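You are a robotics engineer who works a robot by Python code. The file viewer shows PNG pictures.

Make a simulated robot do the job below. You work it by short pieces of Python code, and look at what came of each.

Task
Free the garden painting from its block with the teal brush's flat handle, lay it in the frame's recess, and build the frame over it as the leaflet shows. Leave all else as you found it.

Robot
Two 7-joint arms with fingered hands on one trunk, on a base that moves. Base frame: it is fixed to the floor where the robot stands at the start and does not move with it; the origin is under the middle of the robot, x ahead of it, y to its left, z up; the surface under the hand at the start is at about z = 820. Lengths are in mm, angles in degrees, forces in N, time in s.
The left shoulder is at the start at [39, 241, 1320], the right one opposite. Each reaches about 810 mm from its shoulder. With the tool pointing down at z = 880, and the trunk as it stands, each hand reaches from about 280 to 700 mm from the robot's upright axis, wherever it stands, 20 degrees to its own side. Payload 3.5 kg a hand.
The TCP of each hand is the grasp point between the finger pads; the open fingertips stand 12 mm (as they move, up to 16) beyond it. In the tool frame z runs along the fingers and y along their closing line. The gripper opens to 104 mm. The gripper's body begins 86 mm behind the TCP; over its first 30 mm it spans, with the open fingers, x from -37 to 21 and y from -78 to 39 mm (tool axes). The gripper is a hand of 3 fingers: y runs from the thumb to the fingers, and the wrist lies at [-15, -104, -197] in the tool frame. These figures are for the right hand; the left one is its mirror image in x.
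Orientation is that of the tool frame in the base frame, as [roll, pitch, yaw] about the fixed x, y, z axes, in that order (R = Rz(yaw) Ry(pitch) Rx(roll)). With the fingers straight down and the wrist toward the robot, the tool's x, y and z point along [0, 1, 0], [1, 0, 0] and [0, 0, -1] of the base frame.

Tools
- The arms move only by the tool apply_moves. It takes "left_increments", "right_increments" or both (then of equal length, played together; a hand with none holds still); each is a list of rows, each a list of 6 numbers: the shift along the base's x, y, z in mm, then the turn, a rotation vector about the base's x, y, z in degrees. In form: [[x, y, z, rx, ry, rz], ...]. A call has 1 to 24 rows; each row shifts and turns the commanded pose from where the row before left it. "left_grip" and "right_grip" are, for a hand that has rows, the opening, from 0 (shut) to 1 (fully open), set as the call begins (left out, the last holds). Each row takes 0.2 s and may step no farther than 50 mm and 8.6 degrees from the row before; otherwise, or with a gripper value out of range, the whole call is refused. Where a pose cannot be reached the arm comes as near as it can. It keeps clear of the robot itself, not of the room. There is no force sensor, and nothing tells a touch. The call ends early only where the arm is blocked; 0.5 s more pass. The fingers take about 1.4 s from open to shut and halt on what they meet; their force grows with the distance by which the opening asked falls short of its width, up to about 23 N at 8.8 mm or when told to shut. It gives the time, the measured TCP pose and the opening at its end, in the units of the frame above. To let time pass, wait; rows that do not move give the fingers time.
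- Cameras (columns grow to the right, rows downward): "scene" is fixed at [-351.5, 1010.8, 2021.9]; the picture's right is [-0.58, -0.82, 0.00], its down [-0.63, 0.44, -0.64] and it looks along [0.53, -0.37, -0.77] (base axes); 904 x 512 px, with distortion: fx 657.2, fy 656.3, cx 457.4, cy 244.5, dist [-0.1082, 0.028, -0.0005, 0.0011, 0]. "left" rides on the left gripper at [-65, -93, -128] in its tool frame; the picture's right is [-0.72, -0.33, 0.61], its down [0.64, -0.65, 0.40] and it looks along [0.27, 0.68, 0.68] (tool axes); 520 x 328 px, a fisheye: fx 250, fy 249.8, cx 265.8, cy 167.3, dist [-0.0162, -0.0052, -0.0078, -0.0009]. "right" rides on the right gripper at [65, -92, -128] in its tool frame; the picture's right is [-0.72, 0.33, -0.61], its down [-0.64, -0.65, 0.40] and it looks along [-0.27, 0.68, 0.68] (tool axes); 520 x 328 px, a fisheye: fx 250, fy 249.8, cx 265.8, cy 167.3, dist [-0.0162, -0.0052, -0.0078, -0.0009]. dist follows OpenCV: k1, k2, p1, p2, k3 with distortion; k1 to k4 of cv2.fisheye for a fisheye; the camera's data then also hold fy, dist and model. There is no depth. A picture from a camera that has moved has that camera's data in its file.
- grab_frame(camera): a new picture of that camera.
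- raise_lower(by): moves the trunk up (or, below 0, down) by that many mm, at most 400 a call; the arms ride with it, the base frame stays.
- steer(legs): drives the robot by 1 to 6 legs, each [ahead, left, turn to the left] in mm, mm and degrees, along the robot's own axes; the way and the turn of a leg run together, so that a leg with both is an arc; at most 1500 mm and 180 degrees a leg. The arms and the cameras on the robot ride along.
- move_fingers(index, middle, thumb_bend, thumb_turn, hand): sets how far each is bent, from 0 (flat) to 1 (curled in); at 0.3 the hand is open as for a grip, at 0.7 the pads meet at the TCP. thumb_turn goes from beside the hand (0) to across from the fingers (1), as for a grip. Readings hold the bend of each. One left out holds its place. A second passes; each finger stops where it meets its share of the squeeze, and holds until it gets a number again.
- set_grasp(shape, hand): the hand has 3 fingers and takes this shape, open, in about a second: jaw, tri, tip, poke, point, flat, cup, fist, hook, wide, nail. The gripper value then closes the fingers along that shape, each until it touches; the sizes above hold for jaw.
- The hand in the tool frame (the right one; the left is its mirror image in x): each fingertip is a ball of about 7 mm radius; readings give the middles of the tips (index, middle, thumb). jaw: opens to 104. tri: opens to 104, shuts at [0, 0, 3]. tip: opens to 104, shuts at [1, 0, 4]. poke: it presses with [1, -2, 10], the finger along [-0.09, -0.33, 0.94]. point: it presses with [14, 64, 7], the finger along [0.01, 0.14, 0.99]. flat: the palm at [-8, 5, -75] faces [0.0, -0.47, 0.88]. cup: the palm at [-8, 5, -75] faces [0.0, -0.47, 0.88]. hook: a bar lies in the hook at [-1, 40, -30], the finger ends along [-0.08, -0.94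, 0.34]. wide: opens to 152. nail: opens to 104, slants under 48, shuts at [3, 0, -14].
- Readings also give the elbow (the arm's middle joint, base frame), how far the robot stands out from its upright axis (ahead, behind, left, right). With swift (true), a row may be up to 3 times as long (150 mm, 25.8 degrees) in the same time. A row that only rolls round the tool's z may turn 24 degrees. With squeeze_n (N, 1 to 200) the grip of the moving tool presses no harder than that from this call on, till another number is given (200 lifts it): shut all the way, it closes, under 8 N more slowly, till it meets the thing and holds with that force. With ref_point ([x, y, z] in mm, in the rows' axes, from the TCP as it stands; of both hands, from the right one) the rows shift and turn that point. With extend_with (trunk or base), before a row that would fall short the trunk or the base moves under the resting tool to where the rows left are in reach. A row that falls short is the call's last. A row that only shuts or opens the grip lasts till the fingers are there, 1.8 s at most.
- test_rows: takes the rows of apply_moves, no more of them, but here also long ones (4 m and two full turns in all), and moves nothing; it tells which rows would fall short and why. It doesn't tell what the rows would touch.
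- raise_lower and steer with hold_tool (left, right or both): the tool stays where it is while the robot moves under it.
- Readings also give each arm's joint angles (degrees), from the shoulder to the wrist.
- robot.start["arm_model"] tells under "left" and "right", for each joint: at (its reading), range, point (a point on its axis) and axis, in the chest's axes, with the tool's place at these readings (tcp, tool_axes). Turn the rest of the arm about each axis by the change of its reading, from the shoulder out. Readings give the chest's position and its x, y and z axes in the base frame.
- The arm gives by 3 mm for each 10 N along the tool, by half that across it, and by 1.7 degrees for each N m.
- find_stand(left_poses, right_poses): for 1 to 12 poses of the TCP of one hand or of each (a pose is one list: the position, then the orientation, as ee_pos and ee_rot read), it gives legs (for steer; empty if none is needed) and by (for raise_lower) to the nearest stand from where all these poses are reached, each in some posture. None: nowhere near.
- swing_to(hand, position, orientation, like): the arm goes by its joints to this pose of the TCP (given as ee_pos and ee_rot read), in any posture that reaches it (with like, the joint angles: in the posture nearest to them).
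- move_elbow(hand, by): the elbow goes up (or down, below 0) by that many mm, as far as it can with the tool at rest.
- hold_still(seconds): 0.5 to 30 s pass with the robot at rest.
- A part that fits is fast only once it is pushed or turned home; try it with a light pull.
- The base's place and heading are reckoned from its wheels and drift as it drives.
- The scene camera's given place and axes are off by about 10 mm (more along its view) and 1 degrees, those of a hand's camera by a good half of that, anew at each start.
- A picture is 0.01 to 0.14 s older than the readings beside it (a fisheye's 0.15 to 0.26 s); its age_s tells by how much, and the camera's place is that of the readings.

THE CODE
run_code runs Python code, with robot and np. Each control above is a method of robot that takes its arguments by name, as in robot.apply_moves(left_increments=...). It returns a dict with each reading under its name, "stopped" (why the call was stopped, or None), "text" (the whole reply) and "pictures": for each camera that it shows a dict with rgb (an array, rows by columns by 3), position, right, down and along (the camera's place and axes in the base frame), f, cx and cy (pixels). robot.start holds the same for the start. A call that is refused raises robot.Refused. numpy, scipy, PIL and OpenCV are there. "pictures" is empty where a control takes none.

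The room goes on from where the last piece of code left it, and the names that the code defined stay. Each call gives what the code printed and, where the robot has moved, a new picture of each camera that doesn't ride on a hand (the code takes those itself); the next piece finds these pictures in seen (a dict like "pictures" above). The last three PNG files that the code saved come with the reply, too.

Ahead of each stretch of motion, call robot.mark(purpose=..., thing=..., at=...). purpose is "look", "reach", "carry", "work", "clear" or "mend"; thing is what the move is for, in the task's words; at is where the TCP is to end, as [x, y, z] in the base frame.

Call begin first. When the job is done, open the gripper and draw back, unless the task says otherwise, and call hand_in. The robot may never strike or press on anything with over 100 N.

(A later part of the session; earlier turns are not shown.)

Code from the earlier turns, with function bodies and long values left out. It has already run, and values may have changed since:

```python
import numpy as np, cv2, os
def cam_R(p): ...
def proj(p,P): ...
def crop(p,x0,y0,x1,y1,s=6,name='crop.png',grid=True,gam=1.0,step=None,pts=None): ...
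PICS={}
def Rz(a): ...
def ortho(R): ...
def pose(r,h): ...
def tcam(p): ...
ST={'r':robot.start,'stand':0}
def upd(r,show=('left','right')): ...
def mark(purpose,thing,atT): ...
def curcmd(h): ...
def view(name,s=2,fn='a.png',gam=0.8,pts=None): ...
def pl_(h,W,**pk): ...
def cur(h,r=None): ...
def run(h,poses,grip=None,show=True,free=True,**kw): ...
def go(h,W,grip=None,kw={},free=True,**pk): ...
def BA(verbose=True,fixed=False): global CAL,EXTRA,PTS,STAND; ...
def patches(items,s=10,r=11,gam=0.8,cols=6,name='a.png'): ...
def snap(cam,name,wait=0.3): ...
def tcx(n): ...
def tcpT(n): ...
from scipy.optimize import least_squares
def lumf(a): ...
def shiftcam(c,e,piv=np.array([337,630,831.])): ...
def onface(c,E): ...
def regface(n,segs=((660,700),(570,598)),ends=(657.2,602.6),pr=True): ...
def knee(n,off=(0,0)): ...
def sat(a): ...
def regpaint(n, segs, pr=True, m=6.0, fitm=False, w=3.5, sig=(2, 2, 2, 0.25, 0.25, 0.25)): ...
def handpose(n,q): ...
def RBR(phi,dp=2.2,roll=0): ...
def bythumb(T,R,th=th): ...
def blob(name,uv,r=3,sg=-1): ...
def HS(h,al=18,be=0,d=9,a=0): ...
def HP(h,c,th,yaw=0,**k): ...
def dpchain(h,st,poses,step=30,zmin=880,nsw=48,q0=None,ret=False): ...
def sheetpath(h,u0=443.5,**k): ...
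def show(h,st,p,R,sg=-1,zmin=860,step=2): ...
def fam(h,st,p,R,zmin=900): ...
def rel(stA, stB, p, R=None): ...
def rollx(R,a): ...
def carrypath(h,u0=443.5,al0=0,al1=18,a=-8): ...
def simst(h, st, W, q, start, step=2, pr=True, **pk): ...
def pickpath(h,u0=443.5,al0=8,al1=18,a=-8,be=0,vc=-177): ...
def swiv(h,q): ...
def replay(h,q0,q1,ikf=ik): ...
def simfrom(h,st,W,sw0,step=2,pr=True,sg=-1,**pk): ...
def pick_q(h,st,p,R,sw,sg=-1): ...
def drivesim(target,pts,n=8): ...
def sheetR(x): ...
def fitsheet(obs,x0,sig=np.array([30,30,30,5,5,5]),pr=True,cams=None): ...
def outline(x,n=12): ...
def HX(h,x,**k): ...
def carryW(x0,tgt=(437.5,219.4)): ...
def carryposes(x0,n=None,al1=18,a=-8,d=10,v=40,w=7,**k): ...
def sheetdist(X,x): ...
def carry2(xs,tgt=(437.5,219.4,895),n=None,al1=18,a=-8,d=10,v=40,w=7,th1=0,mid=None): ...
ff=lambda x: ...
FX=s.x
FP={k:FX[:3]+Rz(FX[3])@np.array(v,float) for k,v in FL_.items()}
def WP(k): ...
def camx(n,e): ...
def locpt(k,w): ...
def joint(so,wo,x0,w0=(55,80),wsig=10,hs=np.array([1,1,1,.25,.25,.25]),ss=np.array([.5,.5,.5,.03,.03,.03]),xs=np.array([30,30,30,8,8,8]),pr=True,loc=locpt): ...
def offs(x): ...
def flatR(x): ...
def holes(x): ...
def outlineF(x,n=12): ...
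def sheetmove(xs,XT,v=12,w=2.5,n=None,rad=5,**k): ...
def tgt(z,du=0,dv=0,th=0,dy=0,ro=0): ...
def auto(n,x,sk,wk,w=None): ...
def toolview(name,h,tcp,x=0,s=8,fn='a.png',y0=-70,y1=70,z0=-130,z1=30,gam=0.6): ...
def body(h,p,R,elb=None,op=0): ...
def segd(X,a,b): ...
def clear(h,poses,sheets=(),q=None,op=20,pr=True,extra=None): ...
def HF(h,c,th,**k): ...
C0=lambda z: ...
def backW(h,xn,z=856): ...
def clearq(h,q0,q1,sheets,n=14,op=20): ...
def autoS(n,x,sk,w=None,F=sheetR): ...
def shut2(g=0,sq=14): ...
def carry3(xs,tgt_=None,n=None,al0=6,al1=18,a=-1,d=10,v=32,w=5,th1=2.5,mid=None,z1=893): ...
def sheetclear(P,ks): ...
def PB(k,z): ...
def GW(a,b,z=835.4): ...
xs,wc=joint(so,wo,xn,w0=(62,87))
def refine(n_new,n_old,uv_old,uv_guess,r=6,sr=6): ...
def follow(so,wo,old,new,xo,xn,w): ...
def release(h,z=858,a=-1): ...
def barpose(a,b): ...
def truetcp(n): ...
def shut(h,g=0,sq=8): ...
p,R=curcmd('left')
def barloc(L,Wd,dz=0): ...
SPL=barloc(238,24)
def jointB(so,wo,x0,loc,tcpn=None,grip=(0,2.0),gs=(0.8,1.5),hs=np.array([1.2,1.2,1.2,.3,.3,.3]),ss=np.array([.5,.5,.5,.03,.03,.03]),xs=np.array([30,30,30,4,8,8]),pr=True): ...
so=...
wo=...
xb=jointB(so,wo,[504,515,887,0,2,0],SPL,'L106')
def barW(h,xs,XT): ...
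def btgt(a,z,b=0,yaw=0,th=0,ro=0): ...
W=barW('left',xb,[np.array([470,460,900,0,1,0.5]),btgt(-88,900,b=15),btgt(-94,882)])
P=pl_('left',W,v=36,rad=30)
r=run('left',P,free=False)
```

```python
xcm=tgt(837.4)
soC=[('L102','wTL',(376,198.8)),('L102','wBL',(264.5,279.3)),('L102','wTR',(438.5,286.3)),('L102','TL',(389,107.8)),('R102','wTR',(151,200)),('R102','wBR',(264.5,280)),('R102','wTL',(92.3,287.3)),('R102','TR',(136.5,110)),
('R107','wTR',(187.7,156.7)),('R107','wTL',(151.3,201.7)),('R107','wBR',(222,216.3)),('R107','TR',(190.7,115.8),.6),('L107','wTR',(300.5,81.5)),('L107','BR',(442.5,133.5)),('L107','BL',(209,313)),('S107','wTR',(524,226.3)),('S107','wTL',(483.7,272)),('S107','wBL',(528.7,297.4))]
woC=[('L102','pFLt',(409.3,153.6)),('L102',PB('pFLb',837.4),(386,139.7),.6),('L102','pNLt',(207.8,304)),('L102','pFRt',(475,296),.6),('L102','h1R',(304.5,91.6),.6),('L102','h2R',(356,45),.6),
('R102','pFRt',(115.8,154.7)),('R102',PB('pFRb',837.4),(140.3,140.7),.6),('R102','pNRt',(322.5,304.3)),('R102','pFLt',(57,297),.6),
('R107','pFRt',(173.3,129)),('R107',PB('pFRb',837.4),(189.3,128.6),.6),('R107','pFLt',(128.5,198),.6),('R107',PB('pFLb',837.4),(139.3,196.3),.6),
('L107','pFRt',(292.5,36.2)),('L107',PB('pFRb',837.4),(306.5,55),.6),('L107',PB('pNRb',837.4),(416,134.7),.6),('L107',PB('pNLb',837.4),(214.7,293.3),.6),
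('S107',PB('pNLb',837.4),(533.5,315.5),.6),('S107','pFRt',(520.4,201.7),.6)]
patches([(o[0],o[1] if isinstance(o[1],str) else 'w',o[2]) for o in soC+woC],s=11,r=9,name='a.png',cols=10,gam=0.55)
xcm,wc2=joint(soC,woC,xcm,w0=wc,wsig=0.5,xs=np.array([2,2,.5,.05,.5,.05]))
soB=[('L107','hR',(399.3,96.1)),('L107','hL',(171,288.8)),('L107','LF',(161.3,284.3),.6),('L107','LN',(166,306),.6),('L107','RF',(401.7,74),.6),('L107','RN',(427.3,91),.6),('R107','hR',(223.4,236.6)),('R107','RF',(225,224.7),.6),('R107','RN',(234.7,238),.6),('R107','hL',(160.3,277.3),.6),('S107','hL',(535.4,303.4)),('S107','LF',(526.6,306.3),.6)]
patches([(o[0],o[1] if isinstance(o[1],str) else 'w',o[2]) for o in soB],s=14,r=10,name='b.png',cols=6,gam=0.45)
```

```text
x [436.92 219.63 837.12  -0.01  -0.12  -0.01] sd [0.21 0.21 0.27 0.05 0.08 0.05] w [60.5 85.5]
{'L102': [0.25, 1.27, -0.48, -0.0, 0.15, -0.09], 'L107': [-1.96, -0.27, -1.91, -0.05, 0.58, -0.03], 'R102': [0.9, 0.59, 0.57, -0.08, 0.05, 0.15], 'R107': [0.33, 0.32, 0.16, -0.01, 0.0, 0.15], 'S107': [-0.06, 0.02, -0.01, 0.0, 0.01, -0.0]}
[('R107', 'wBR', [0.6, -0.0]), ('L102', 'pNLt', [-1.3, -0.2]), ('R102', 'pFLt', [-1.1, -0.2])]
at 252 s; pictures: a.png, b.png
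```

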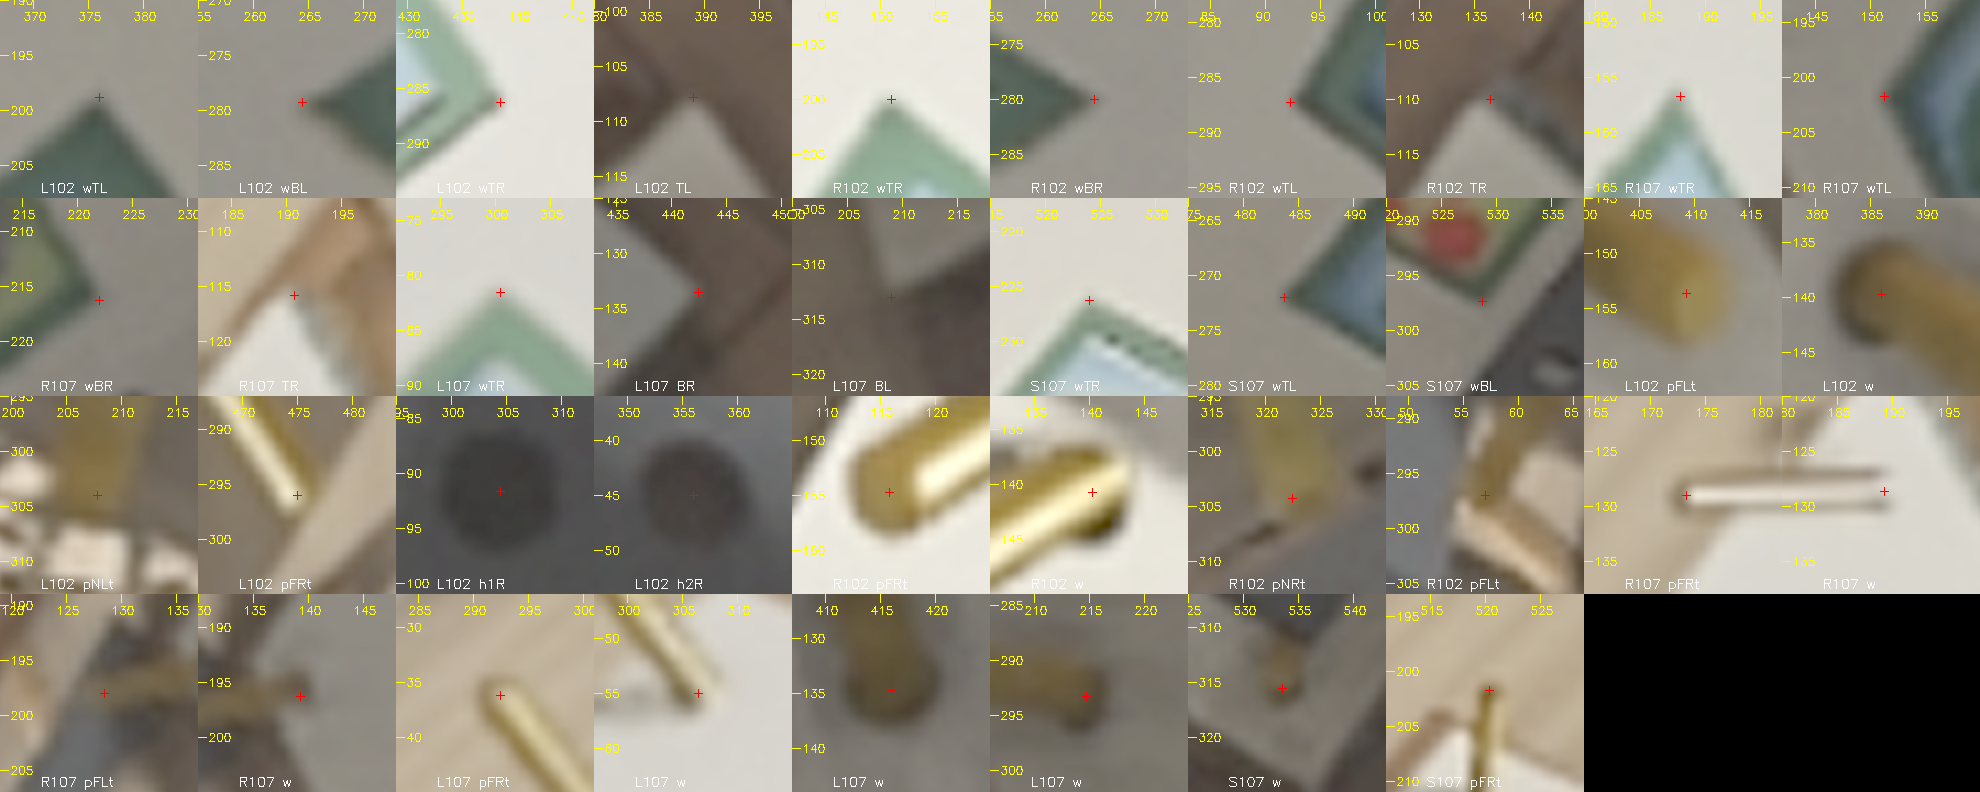

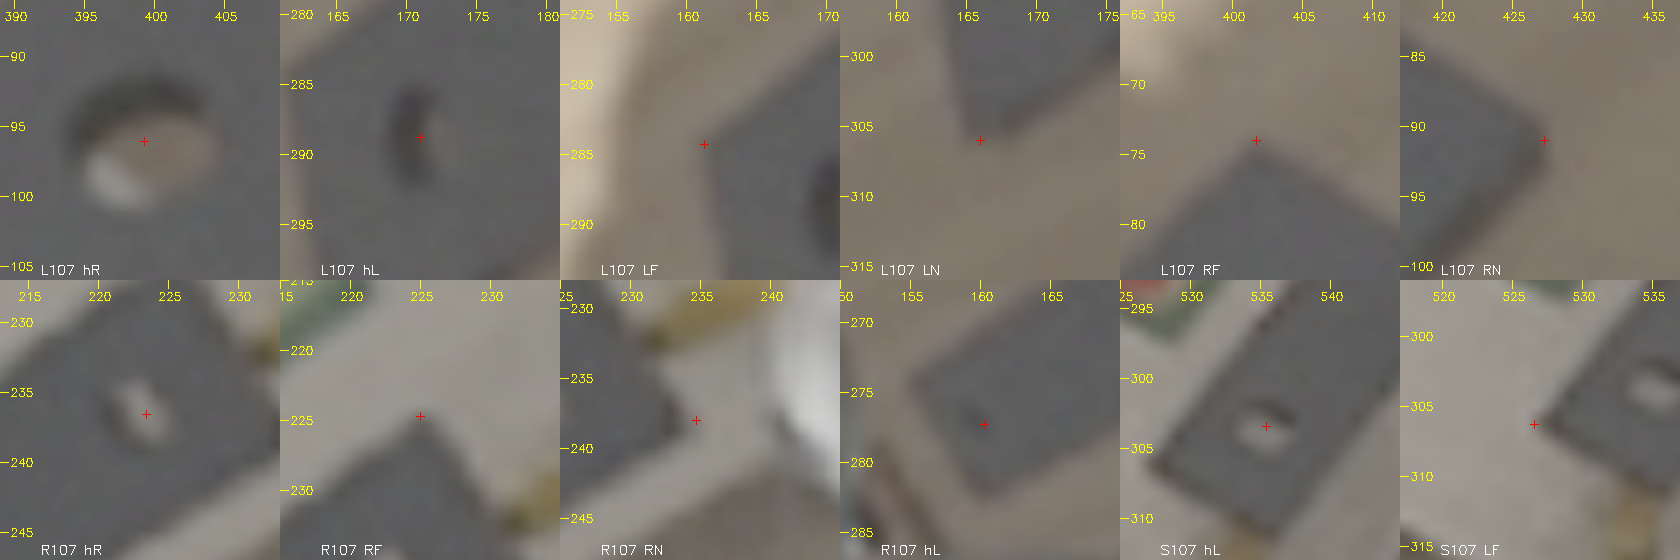

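```python
for k in('wTL','wTR','wBL','wBR','TL','TR','BL','BR'): FP['c'+k]=xcm[:3]+flatR(xcm)@locpt(k,wc2)
soB=[('L107','hR',(398.8,96.2)),('L107','hL',(171.3,288.8)),('L107','LF',(161.3,284.3),.6),('L107','LN',(165.7,305.8),.6),('L107','RF',(401.7,74),.6),('L107','RN',(427,90.7),.6),('R107','hR',(222.7,236.7)),('R107','RF',(225,224.7),.6),('R107','RN',(233.7,238.2),.6),('R107','hL',(159.8,277.2),.6),('R107','LF',(154.7,274),.6),('R107','LN',(159.6,282.8),.6),('S107','hL',(535.4,303.4)),('S107','LF',(526.8,306.3),.6)]
woB=[o for o in woC if o[0][1:]=='107']+[(o[0],'c'+o[1],*o[2:]) for o in soC if o[0][1:]=='107']
def boffs(x,loc,ps):
    for k,p in zip(('hL','hR'),ps): print(k,(x[:3]+flatR(x)@loc(k)-FP[p]).round(1),end='  ')
    print()
xb=jointB(soB,woB,btgt(-94,882),SPL,'L107',grip=(0,2.5)); boffs(xb,SPL,('pNLt','pNRt'))
```

```text
x [344.69 223.63 887.27   0.39   0.23  -0.07] sd [0.36 0.38 0.41 1.41 0.15 0.18]
{'L107': [-3.0, -0.19, -2.24, -0.02, 0.39, 0.04], 'R107': [1.21, 0.84, 0.11, -0.18, 0.06, 0.43], 'S107': [-0.2, -0.07, 0.04, -0.0, 0.02, -0.0]}
[('R107', 'RN', [0.7, 1.2]), ('S107', 'hL', [-0.7, -0.2]), ('S107', 'LF', [-1.1, -0.7]), ('R107', 'pFLt', [-1.1, 0.3]), ('R107', [532.0, 338.0, 837.0], [0.3, -1.0])]
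in tool [1.2 0.1 2.4] true tcp [344.6 222.4 889.7] cmd [343.5 220.5 885.6]
hL [ 0.5  4.1 15.2]  hR [ 1.9  4.1 15.5]
at 252 s; pictures: none, as the robot has not moved
```

```python
snap('left','L108'); snap('scene','S108'); snap('right','R108')
def same(obs,new):
    O=[]
    for o in obs:
        n=o[0][0]+new; uv,sc=refine(n,o[0],o[2],o[2],r=5,sr=4); O.append((n,o[1],uv,*o[3:])); 
    return O
so8,wo8=same(soB,'108'),same(woB,'108')
print([(a[0],np.round(np.array(b[2])-a[2],1).tolist()) for a,b in zip(soB+woB,so8+wo8)])
xb=jointB(so8,wo8,btgt(-94,882),SPL,'L108',grip=(0,2.5)); boffs(xb,SPL,('pNLt','pNRt'))
```

```text
[('L107', [0.0, 0.0]), ('L107', [0.0, 0.0]), ('L107', [0.0, 0.0]), ('L107', [0.0, 0.0]), ('L107', [0.0, 0.0]), ('L107', [0.0, 0.0]), ('R107', [0.0, 0.0]), ('R107', [0.0, 0.0]), ('R107', [0.0, 0.0]), ('R107', [0.0, 0.0]), ('R107', [0.0, 0.0]), ('R107', [0.0, 0.0]), ('S107', [0.0, 0.0]), ('S107', [0.0, 0.0]), ('R107', [0.0, 0.0]), ('R107', [0.0, 0.0]), ('R107', [0.0, 0.0]), ('R107', [0.0, 0.0]), ('L107', [0.0, 0.0]), ('L107', [0.0, 0.0]), ('L107', [0.0, 0.0]), ('L107', [0.0, 0.0]), ('S107', [0.0, 0.0]), ('S107', [0.0, 0.0]), ('R107', [0.0, 0.0]), ('R107', [0.0, 0.0]), ('R107', [0.0, 0.0]), ('R107', [0.0, 0.0]), ('L107', [0.0, 0.0]), ('L107', [0.0, 0.0]), ('L107', [0.0, 0.0]), ('S107', [0.0, 0.0]), ('S107', [0.0, 0.0]), ('S107', [0.0, 0.0])]
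x [344.69 223.63 887.27   0.39   0.23  -0.07] sd [0.36 0.38 0.41 1.41 0.15 0.18]
{'L108': [-3.0, -0.19, -2.24, -0.02, 0.39, 0.04], 'R108': [1.21, 0.84, 0.11, -0.18, 0.06, 0.43], 'S108': [-0.2, -0.07, 0.04, -0.0, 0.02, -0.0]}
[('R108', 'RN', [0.7, 1.2]), ('S108', 'hL', [-0.7, -0.2]), ('S108', 'LF', [-1.1, -0.7]), ('R108', 'pFLt', [-1.1, 0.3]), ('R108', [532.0, 338.0, 837.0], [0.3, -1.0])]
in tool [1.2 0.1 2.4] true tcp [344.6 222.4 889.7] cmd [343.5 220.5 885.6]
hL [ 0.5  4.1 15.2]  hR [ 1.9  4.1 15.5]
at 252 s; pictures: none, as the robot has not moved
```

```python
for sel,t in(('L','L108'),('RS',None),('LS','L108')):
    print('--',sel); x=jointB([o for o in so8 if o[0][0] in sel],[o for o in wo8 if o[0][0] in sel],btgt(-94,882),SPL,t,grip=(0,2.5),hs=np.array([3,3,3,.5,.5,.5])); boffs(x,SPL,('pNLt','pNRt'))
print(cur('left'),pose(ST['r'],'left'),PICS['L108']['position'],PICS['L107']['position'])
c=tcam('L108'); print([(o[1] if isinstance(o[1],str) else np.round(o[1]).tolist(),(proj(c,WP(o[1]))[0]-o[2]).round(1)) for o in wo8 if o[0][0]=='L'])
c=tcam('R108'); print([(o[1] if isinstance(o[1],str) else np.round(o[1]).tolist(),(proj(c,WP(o[1]))[0]-o[2]).round(1)) for o in wo8 if o[0][0]=='R'])
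```

```text
-- L
x [345.04 223.55 886.99   0.8    0.14  -0.02] sd [0.53 1.14 0.73 1.51 0.41 0.61]
{'L108': [-3.15, -0.08, -2.08, -0.07, 0.34, 0.0]}
[]
in tool [1.1 0.3 2.6] true tcp [344.7 222.5 889.6] cmd [343.5 220.5 885.6]
hL [ 1.  4. 15.]  hR [ 2.1  4.  15.1]  
-- RS
x [343.86 223.82 887.76  -1.29   0.53   0.05] sd [0.6  1.06 0.86 2.66 0.25 0.45]
{'R108': [2.03, 1.4, -0.42, -0.25, 0.17, 0.5], 'S108': [-0.14, -0.03, 0.02, -0.0, 0.01, -0.0]}
[('R108', 'RN', [0.2, 1.3]), ('R108', 'LN', [0.6, 1.0]), ('R108', [532.0, 338.0, 837.0], [0.5, -1.2])]
hL [-1.   4.3 16. ]  hR [ 1.7  4.3 15.7]  
-- LS
x [344.81 222.92 886.64   0.9    0.45   0.3 ] sd [0.51 0.69 0.64 1.48 0.28 0.38]
{'L108': [-2.19, -0.04, -2.23, -0.07, 0.55, 0.03], 'S108': [-0.17, -0.1, 0.04, -0.01, 0.01, -0.0]}
[('S108', 'LF', [-0.8, -0.9])]
in tool [0.7 0.3 2.8] true tcp [344.5 222.2 889.5] cmd [343.5 220.5 885.6]
hL [ 0.1  3.4 15.4]  hR [ 2.5  3.4 14.1]  
(array([344.58273269, 220.18524195, 885.61184665]), array([[ 0.02252764,  0.99973327,  0.00508774],
       [ 0.99961542, -0.02244209, -0.01628972],
       [-0.01617119,  0.00545276, -0.99985437]])) (array([231.2, 312. , 885.4]), array([[-0.32222594,  0.94660978,  0.01001848],
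       [ 0.94653247,  0.32233913, -0.01318174],
       [-0.01570732,  0.00523532, -0.99986293]])) [ 162.55650183  222.7819151  1014.99116234] [ 162.55650183  222.7819151  1014.99116234]
[('pFRt', array([-3.9, -0.9])), ([531.0, 100.0, 837.0], array([-3.2, -1.2])), ([343.0, 101.0, 837.0], array([-3. , -1.4])), ([344.0, 339.0, 837.0], array([-5.1,  0.4])), ('cwTR', array([-4.1, -1. ])), ('cBR', array([-2.4, -0.6])), ('cBL', array([-4.5,  0.4]))]
[('pFRt', array([0.3, 0.9])), ([531.0, 100.0, 837.0], array([-0.3,  0.6])), ('pFLt', array([-0.6,  1.1])), ([532.0, 338.0, 837.0], array([ 0.7, -0.4])), ('cwTR', array([ 0.3, -0.1])), ('cwTL', array([-0. ,  0.2])), ('cwBR', array([0.9, 0.2])), ('cTR', array([-0.7,  0.6]))]
at 252 s; pictures: none, as the robot has not moved
```

```python
xb=jointB(so8,wo8,btgt(-94,882),SPL,'L108',grip=(0,2.5),hs=np.array([2.5,2.5,2.5,.5,.5,.5]),pr=False); xb[3]=0; print(xb.round(2))
xn=btgt(-94,877.5)
r=go('left',barW('left',xb,[xn]),v=5,free=False)
snap('left','L109'); snap('scene','S109'); snap('right','R109')
def followB(so,wo,new,xo,xn,loc,thr=0.6):
    so2=[];wo2=[]
    for L,O in((so,so2),(wo,wo2)):
        for o in L:
            n=o[0][0]+new; EXTRA[n]=EXTRA[o[0]]
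            Xo,Xn=((xo[:3]+flatR(xo)@loc(o[1]),xn[:3]+flatR(xn)@loc(o[1])) if L is so else (WP(o[1]),)*2)
            g=np.array(o[2])+proj(tcx(n),Xn)[0]-proj(tcx(o[0]),Xo)[0]
            uv,sc=refine(n,o[0],o[2],g,r=4,sr=3)
            if sc>thr: O.append((n,o[1],uv,*o[3:]))
            else: print('lost',n,o[1],g.round(1),round(sc,2))
    return so2,wo2
so9,wo9=followB(so8,wo8,'109',xb,xn,SPL)
patches([(o[0],o[1] if isinstance(o[1],str) else 'w',o[2]) for o in so9+wo9],s=11,r=9,name='a.png',cols=10,gam=0.5)
xb2=jointB(so9,wo9,xn,SPL,'L109',grip=(0,2.5),hs=np.array([2.5,2.5,2.5,.5,.5,.5])); boffs(xb2,SPL,('pNLt','pNRt'))
view('L109',3,'b.png',gam=0.55);
```

```text
[344.63 223.6  887.25   0.     0.22  -0.05]
left t 252.8 [342.8 216.7 877.9] z [ 0.006 -0.018 -1.   ] y [ 0.999 -0.032  0.007] w 19.6 elb [  56.  445. 1099.] q [4, 58, -34, 132, 14, -66, 58]
   err [0.4 0.3 2. ] [ 0.1  -0.31  0.08]
lost R109 hR [229.4 234.2] 0.14
x [342.12 217.49 877.16  -1.01  -0.14   0.18] sd [0.39 0.5  0.52 1.61 0.19 0.25]
{'L109': [-2.63, 0.91, -1.89, -0.05, -0.27, 0.02], 'R109': [2.02, 1.0, -0.86, -0.12, 0.16, 0.2], 'S109': [-0.03, -0.11, 0.02, -0.01, 0.0, 0.0]}
[('L109', 'hR', [-2.3, 0.9]), ('L109', 'RN', [0.5, -1.2]), ('R109', 'RF', [-0.9, -0.5]), ('R109', 'RN', [2.3, 4.0]), ('R109', 'LF', [-1.8, 0.3]), ('R109', [532.0, 338.0, 837.0], [0.7, -0.9]), ('L109', [343.0, 101.0, 837.0], [0.0, -1.2]), ('L109', [344.0, 339.0, 837.0], [-6.5, 2.0])]
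in tool [-0.5  0.5  2.8] true tcp [341.6 218.1 879.9] cmd [342.4 216.4 875.9]
hL [-1.3 -2.   5.6]  hR [-1.4 -2.   4.9]
at 253 s; pictures: scene, a.png, b.png
```

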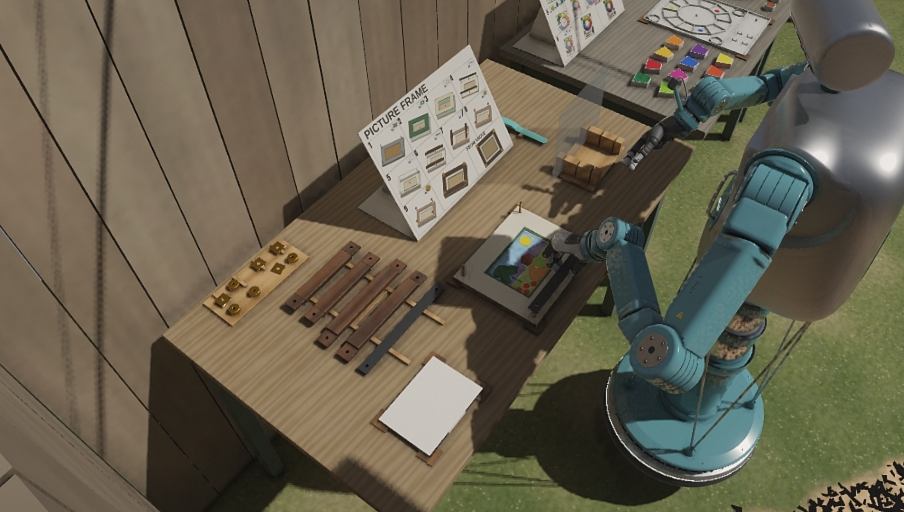

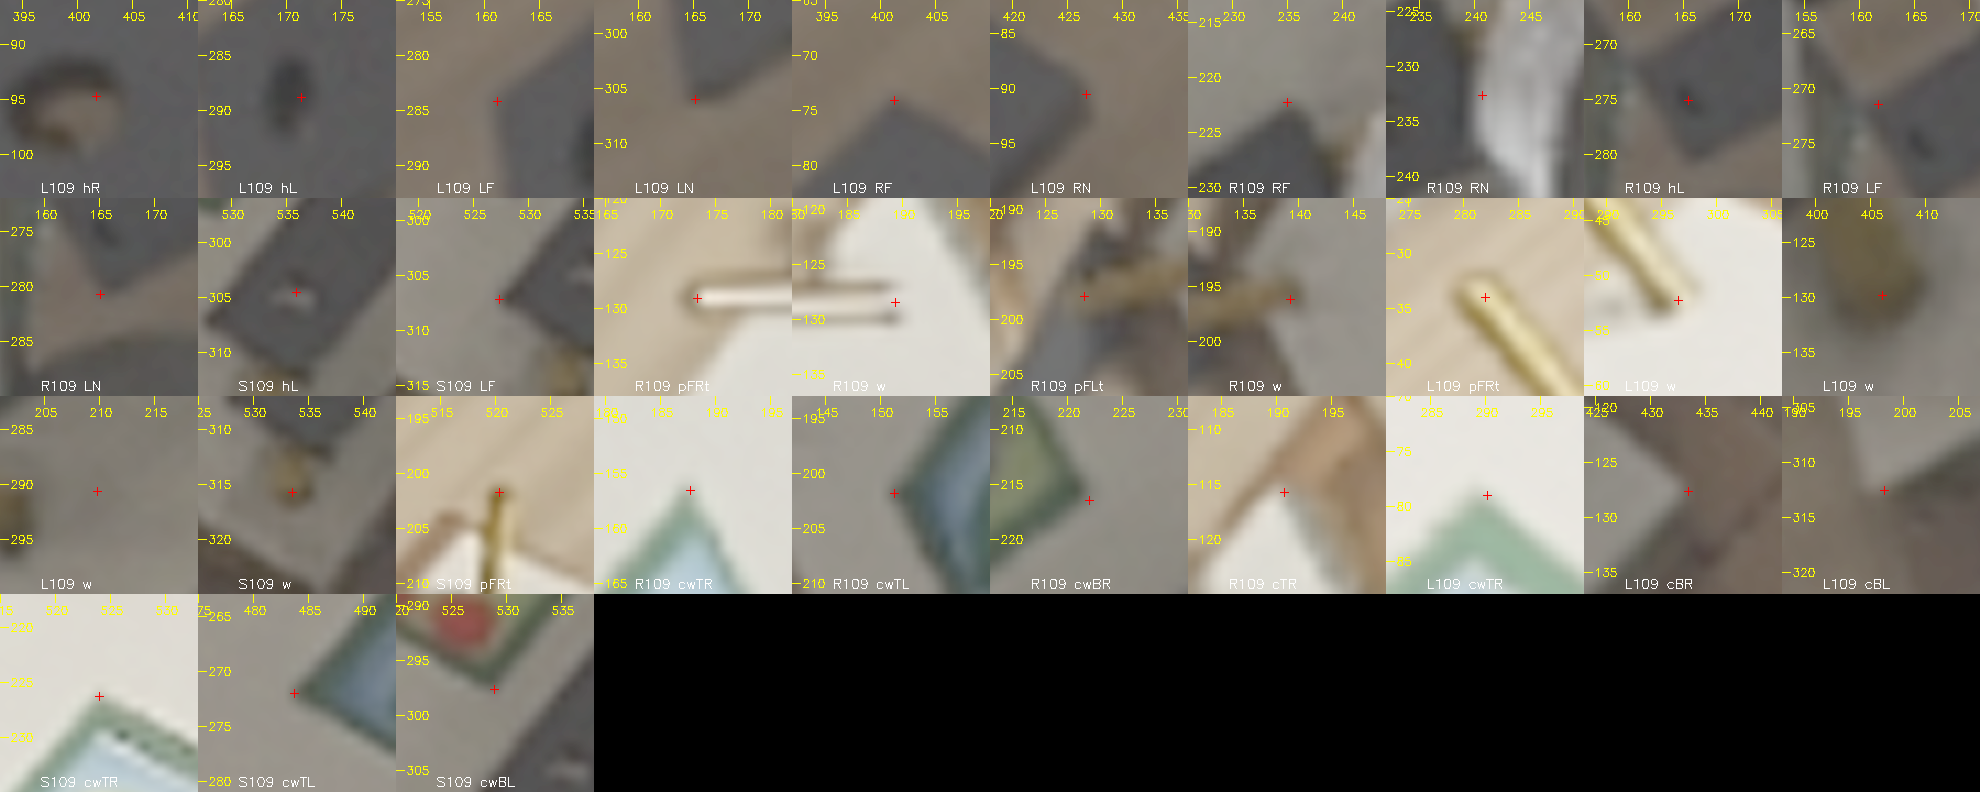

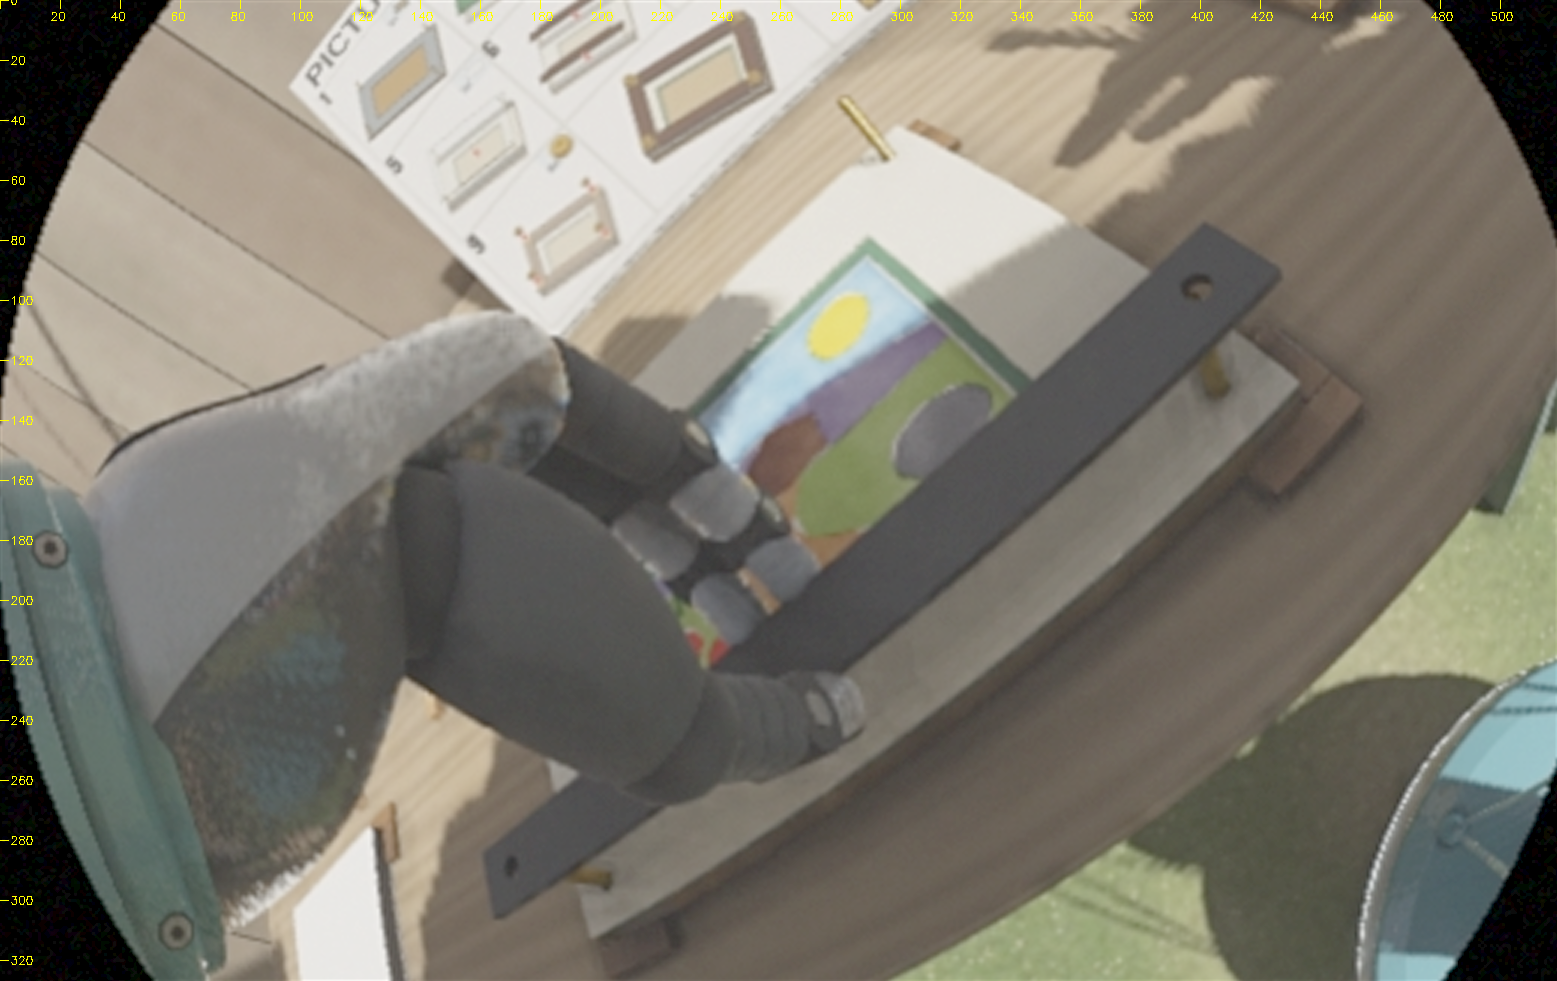

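```python
so9=[('L109',o[1],*o[2:]) for o in so8 if o[0][0]=='L']+[('R109','RF',(235.7,222.3),.6),('R109','hL',(165.3,275),.6),('R109','LF',(160.3,271.5),.6),('R109','LN',(165.7,280.8),.6),('S109','hL',(535.7,304.8)),('S109','LF',(527.3,307.2),.6)]
wo9=[('R109',*o[1:]) for o in wo8 if o[0][0]=='R']+[('S109',*o[1:]) for o in wo8 if o[0][0]=='S']+[('L109','pFRt',(281.3,33.8)),('L109',PB('pFRb',837.4),(295.6,52),.6),('L109',PB('pNRb',837.4),(405.5,129.3),.6),('L109',PB('pNLb',837.4),(200.7,293),.6),('L109','cwTR',(289.5,78.6)),('L109','cBR',(433.3,127.5)),('L109','cBL',(197.3,312.8))]
patches([(o[0],o[1] if isinstance(o[1],str) else 'w',o[2]) for o in so9+wo9[-7:]+[('R109','hR',(233.5,234))]],s=14,r=10,name='a.png',cols=7,gam=0.5)
xb2=jointB(so9,wo9,xn,SPL,'L109',grip=(0,2.5),hs=np.array([2.5,2.5,2.5,.5,.5,.5])); boffs(xb2,SPL,('pNLt','pNRt'))
print(proj(tcx('L109'),np.array([FP['pNRt'],FP['pNLt']])),proj(tcx('R109'),np.array([FP['pNRt'],xb2[:3]+flatR(xb2)@SPL('hR')])))
```

```text
x [342.15 217.57 875.74   0.29  -0.4   -0.07] sd [0.35 0.42 0.49 1.4  0.17 0.23]
{'L109': [0.22, 0.63, -0.89, -0.04, 0.11, 0.01], 'R109': [0.48, 1.27, 0.57, -0.19, 0.04, 0.26], 'S109': [-0.03, -0.03, 0.0, -0.0, 0.0, 0.0]}
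[('R109', 'pFLt', [-0.9, 0.5]), ('L109', [344.0, 339.0, 837.0], [1.2, 0.1])]
in tool [0.8 0.2 2.5] true tcp [341.9 216.8 878.3] cmd [342.4 216.4 875.9]
hL [-0.8 -2.   3.7]  hR [-1.9 -1.9  4. ]  
[[396.28792629 100.65614955]
 [173.55921068 289.33887548]] [[232.6426234  232.61556521]
 [232.5042247  234.18189421]]
at 253 s; pictures: a.png
```

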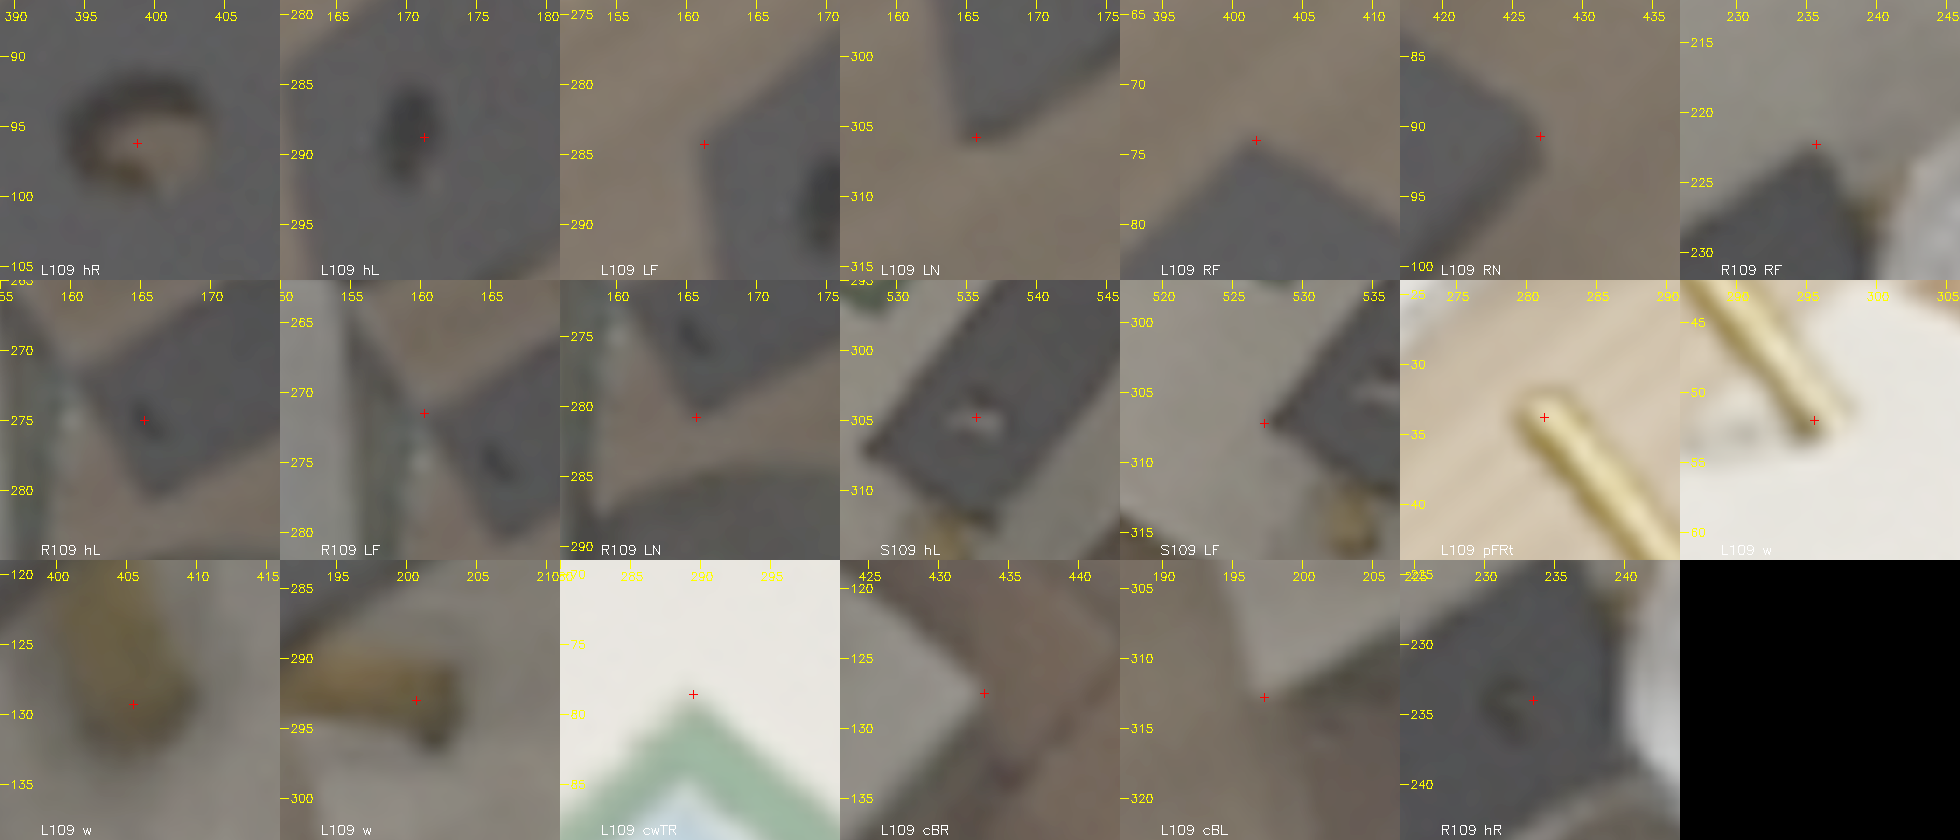

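```python
print({k:v for k,v in PICS['L109'].items() if k in('age_s','time')})
r=upd(robot.hold_still(seconds=0.5))
snap('left','L110'); snap('scene','S110'); snap('right','R110')
so0,wo0=same(so9,'110'),same(wo9,'110')
print([(a[0][0],np.round(np.array(b[2])-a[2],1).tolist()) for a,b in zip(so9+wo9,so0+wo0)])
xb2=jointB(so0,wo0,xn,SPL,'L110',grip=(0,2.5)); boffs(xb2,SPL,('pNLt','pNRt'))
patches([(o[0],o[1] if isinstance(o[1],str) else 'w',o[2]) for o in so0+wo0[-7:]+[('R110','hR',(233.5,234))]],s=14,r=10,name='a.png',cols=7,gam=0.5)
```

```text
{'age_s': 0.18}
left t 253.3 [342.9 216.9 877.9] z [ 0.006 -0.017 -1.   ] y [ 0.999 -0.032  0.007] w 19.6 elb [  56.  445. 1099.] q [4, 58, -34, 132, 14, -66, 58]
right t 253.3 [338.4 -55.3 996.4] z [ 0.129  0.965 -0.227] y [ 0.484 -0.261 -0.835] w 18.1 elb [ 134. -466. 1058.] q [27, 42, -54, 135, 35, -62, 150]
[('L', [-0.8, -0.2]), ('L', [-0.8, 0.5]), ('L', [-0.8, 0.0]), ('L', [-0.8, 0.0]), ('L', [-0.5, -0.2]), ('L', [-0.2, -0.2]), ('R', [0.0, -0.2]), ('R', [0.2, 0.0]), ('R', [0.5, 0.0]), ('R', [0.0, 0.0]), ('S', [0.0, 0.0]), ('S', [0.0, 0.0]), ('R', [0.0, 0.0]), ('R', [0.0, 0.0]), ('R', [0.0, 0.0]), ('R', [0.0, 0.0]), ('R', [0.0, 0.0]), ('R', [0.0, -0.2]), ('R', [0.0, 0.0]), ('R', [0.0, 0.0]), ('S', [0.0, 0.0]), ('S', [0.0, 0.0]), ('S', [0.0, 0.0]), ('S', [0.0, 0.0]), ('S', [0.0, 0.0]), ('L', [-0.5, 0.0]), ('L', [-0.5, 0.0]), ('L', [-0.2, -0.2]), ('L', [-0.5, 0.2]), ('L', [-0.2, 0.0]), ('L', [-0.2, 0.0]), ('L', [-0.5, 0.2])]
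x [342.25 217.61 875.87   0.16  -0.34  -0.03] sd [0.33 0.4  0.46 1.42 0.16 0.21]
{'L110': [0.43, 0.54, -0.67, -0.06, 0.0, 0.02], 'R110': [0.1, 0.39, 0.23, -0.03, -0.01, 0.18], 'S110': [-0.03, -0.04, 0.0, -0.0, 0.0, 0.0]}
[('R110', [532.0, 338.0, 837.0], [0.5, -0.9]), ('R110', 'cwBR', [0.6, -0.0]), ('L110', [531.0, 100.0, 837.0], [0.9, 0.1]), ('L110', [344.0, 339.0, 837.0], [1.2, 0.0])]
in tool [0.9 0.2 2. ] true tcp [342.  216.7 877.9] cmd [342.4 216.4 875.9]
hL [-0.8 -1.9  3.9]  hR [-1.7 -1.9  4. ]
at 253 s; pictures: scene, a.png
```

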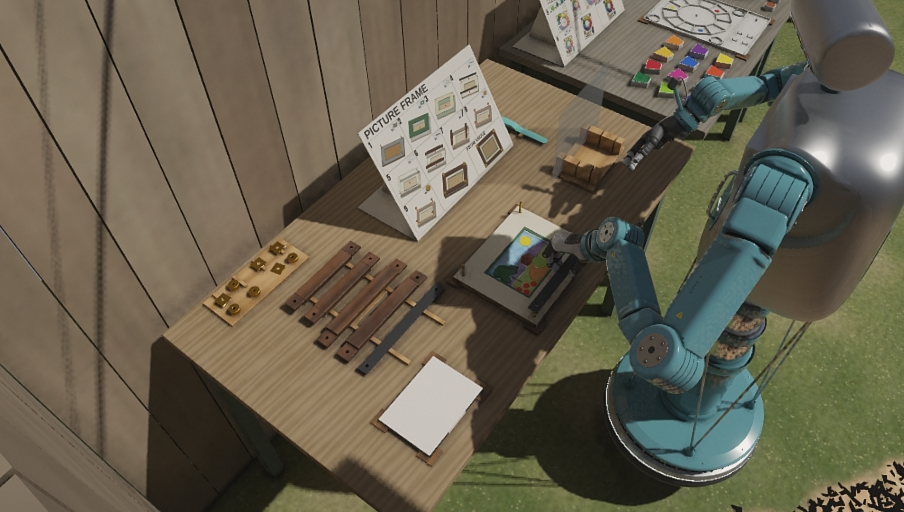

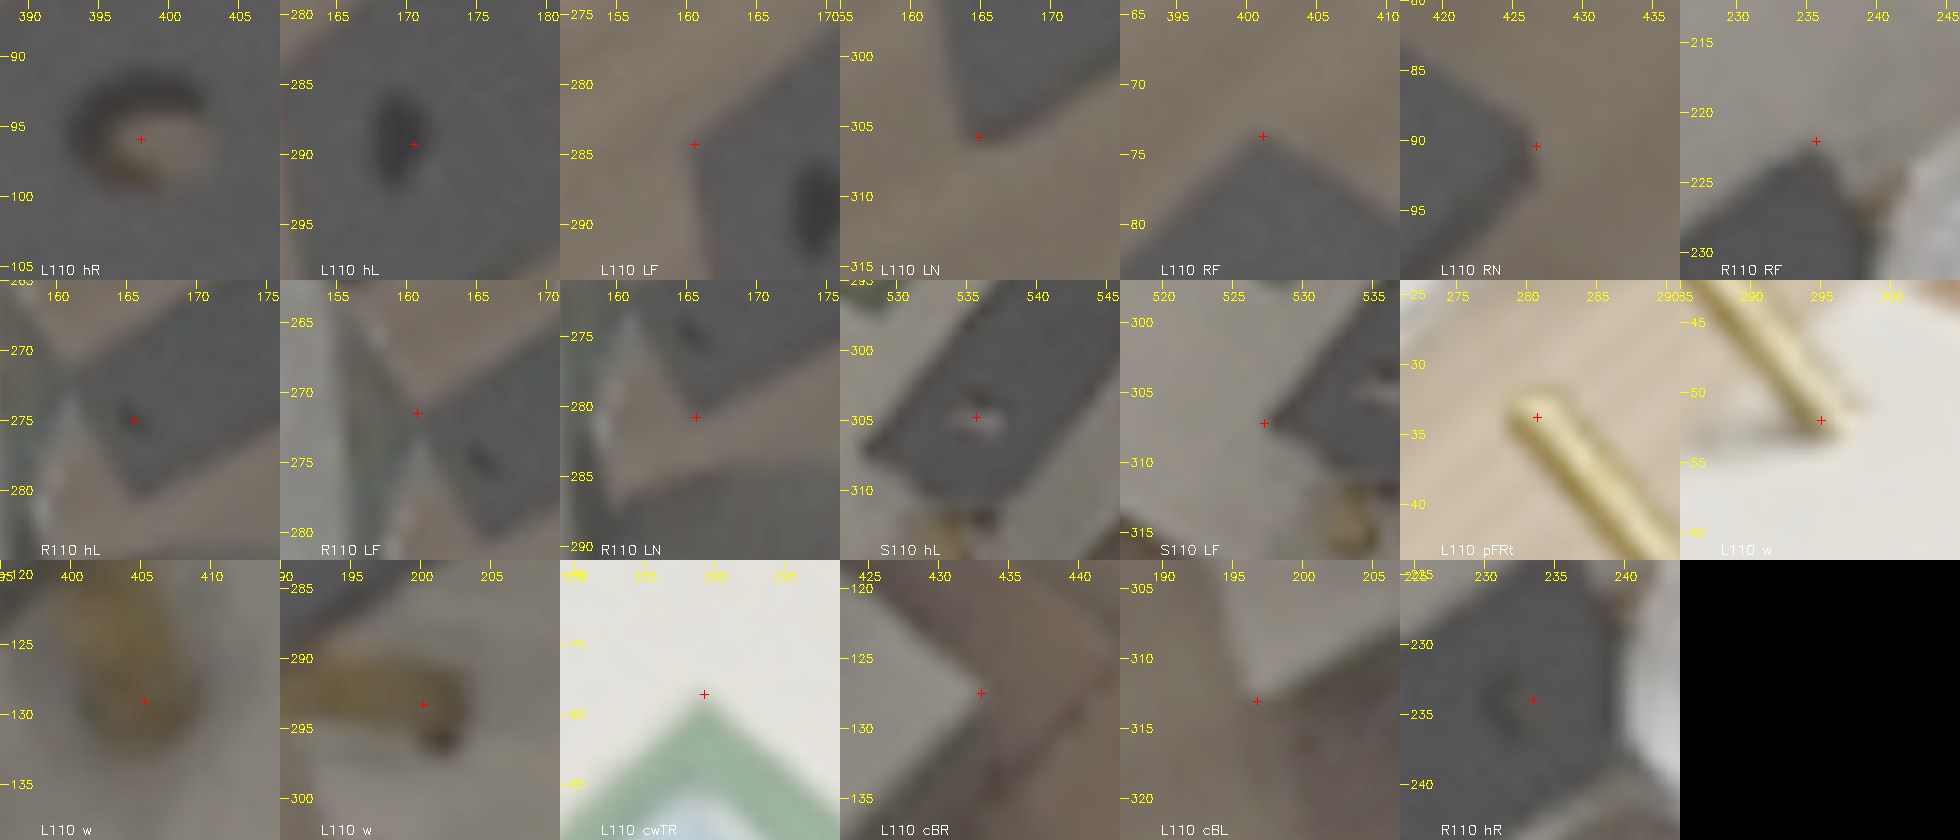

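```python
def settle(P,k=1): return P+[P[-1]]*k
xv=xb2.copy(); xv[3]=0; xv[2]-=2.0   # pose the command would give without the contact
W=barW('left',xv,[xv+[0.2,0.3,3,0,0,0],btgt(-94,877),btgt(-94,874),btgt(-94,871),btgt(-94,868)])
r=run('left',settle(W),free=False)
snap('left','L111'); snap('scene','S111'); snap('right','R111')
view('L111',3,'b.png',gam=0.6); crop(PICS['R111'],130,200,270,300,s=10,name='c.png',gam=0.5);
```

```text
left t 254.5 [343.9 218.8 870.1] z [ 0.004 -0.017 -1.   ] y [ 1.    -0.031  0.004] w 19.5 elb [  53.  445. 1097.] q [3, 58, -34, 130, 13, -65, 58]
   err [0.3 0.5 0.1] [ 0.15 -0.16 -0.11]
at 255 s; pictures: scene, b.png, c.png
```

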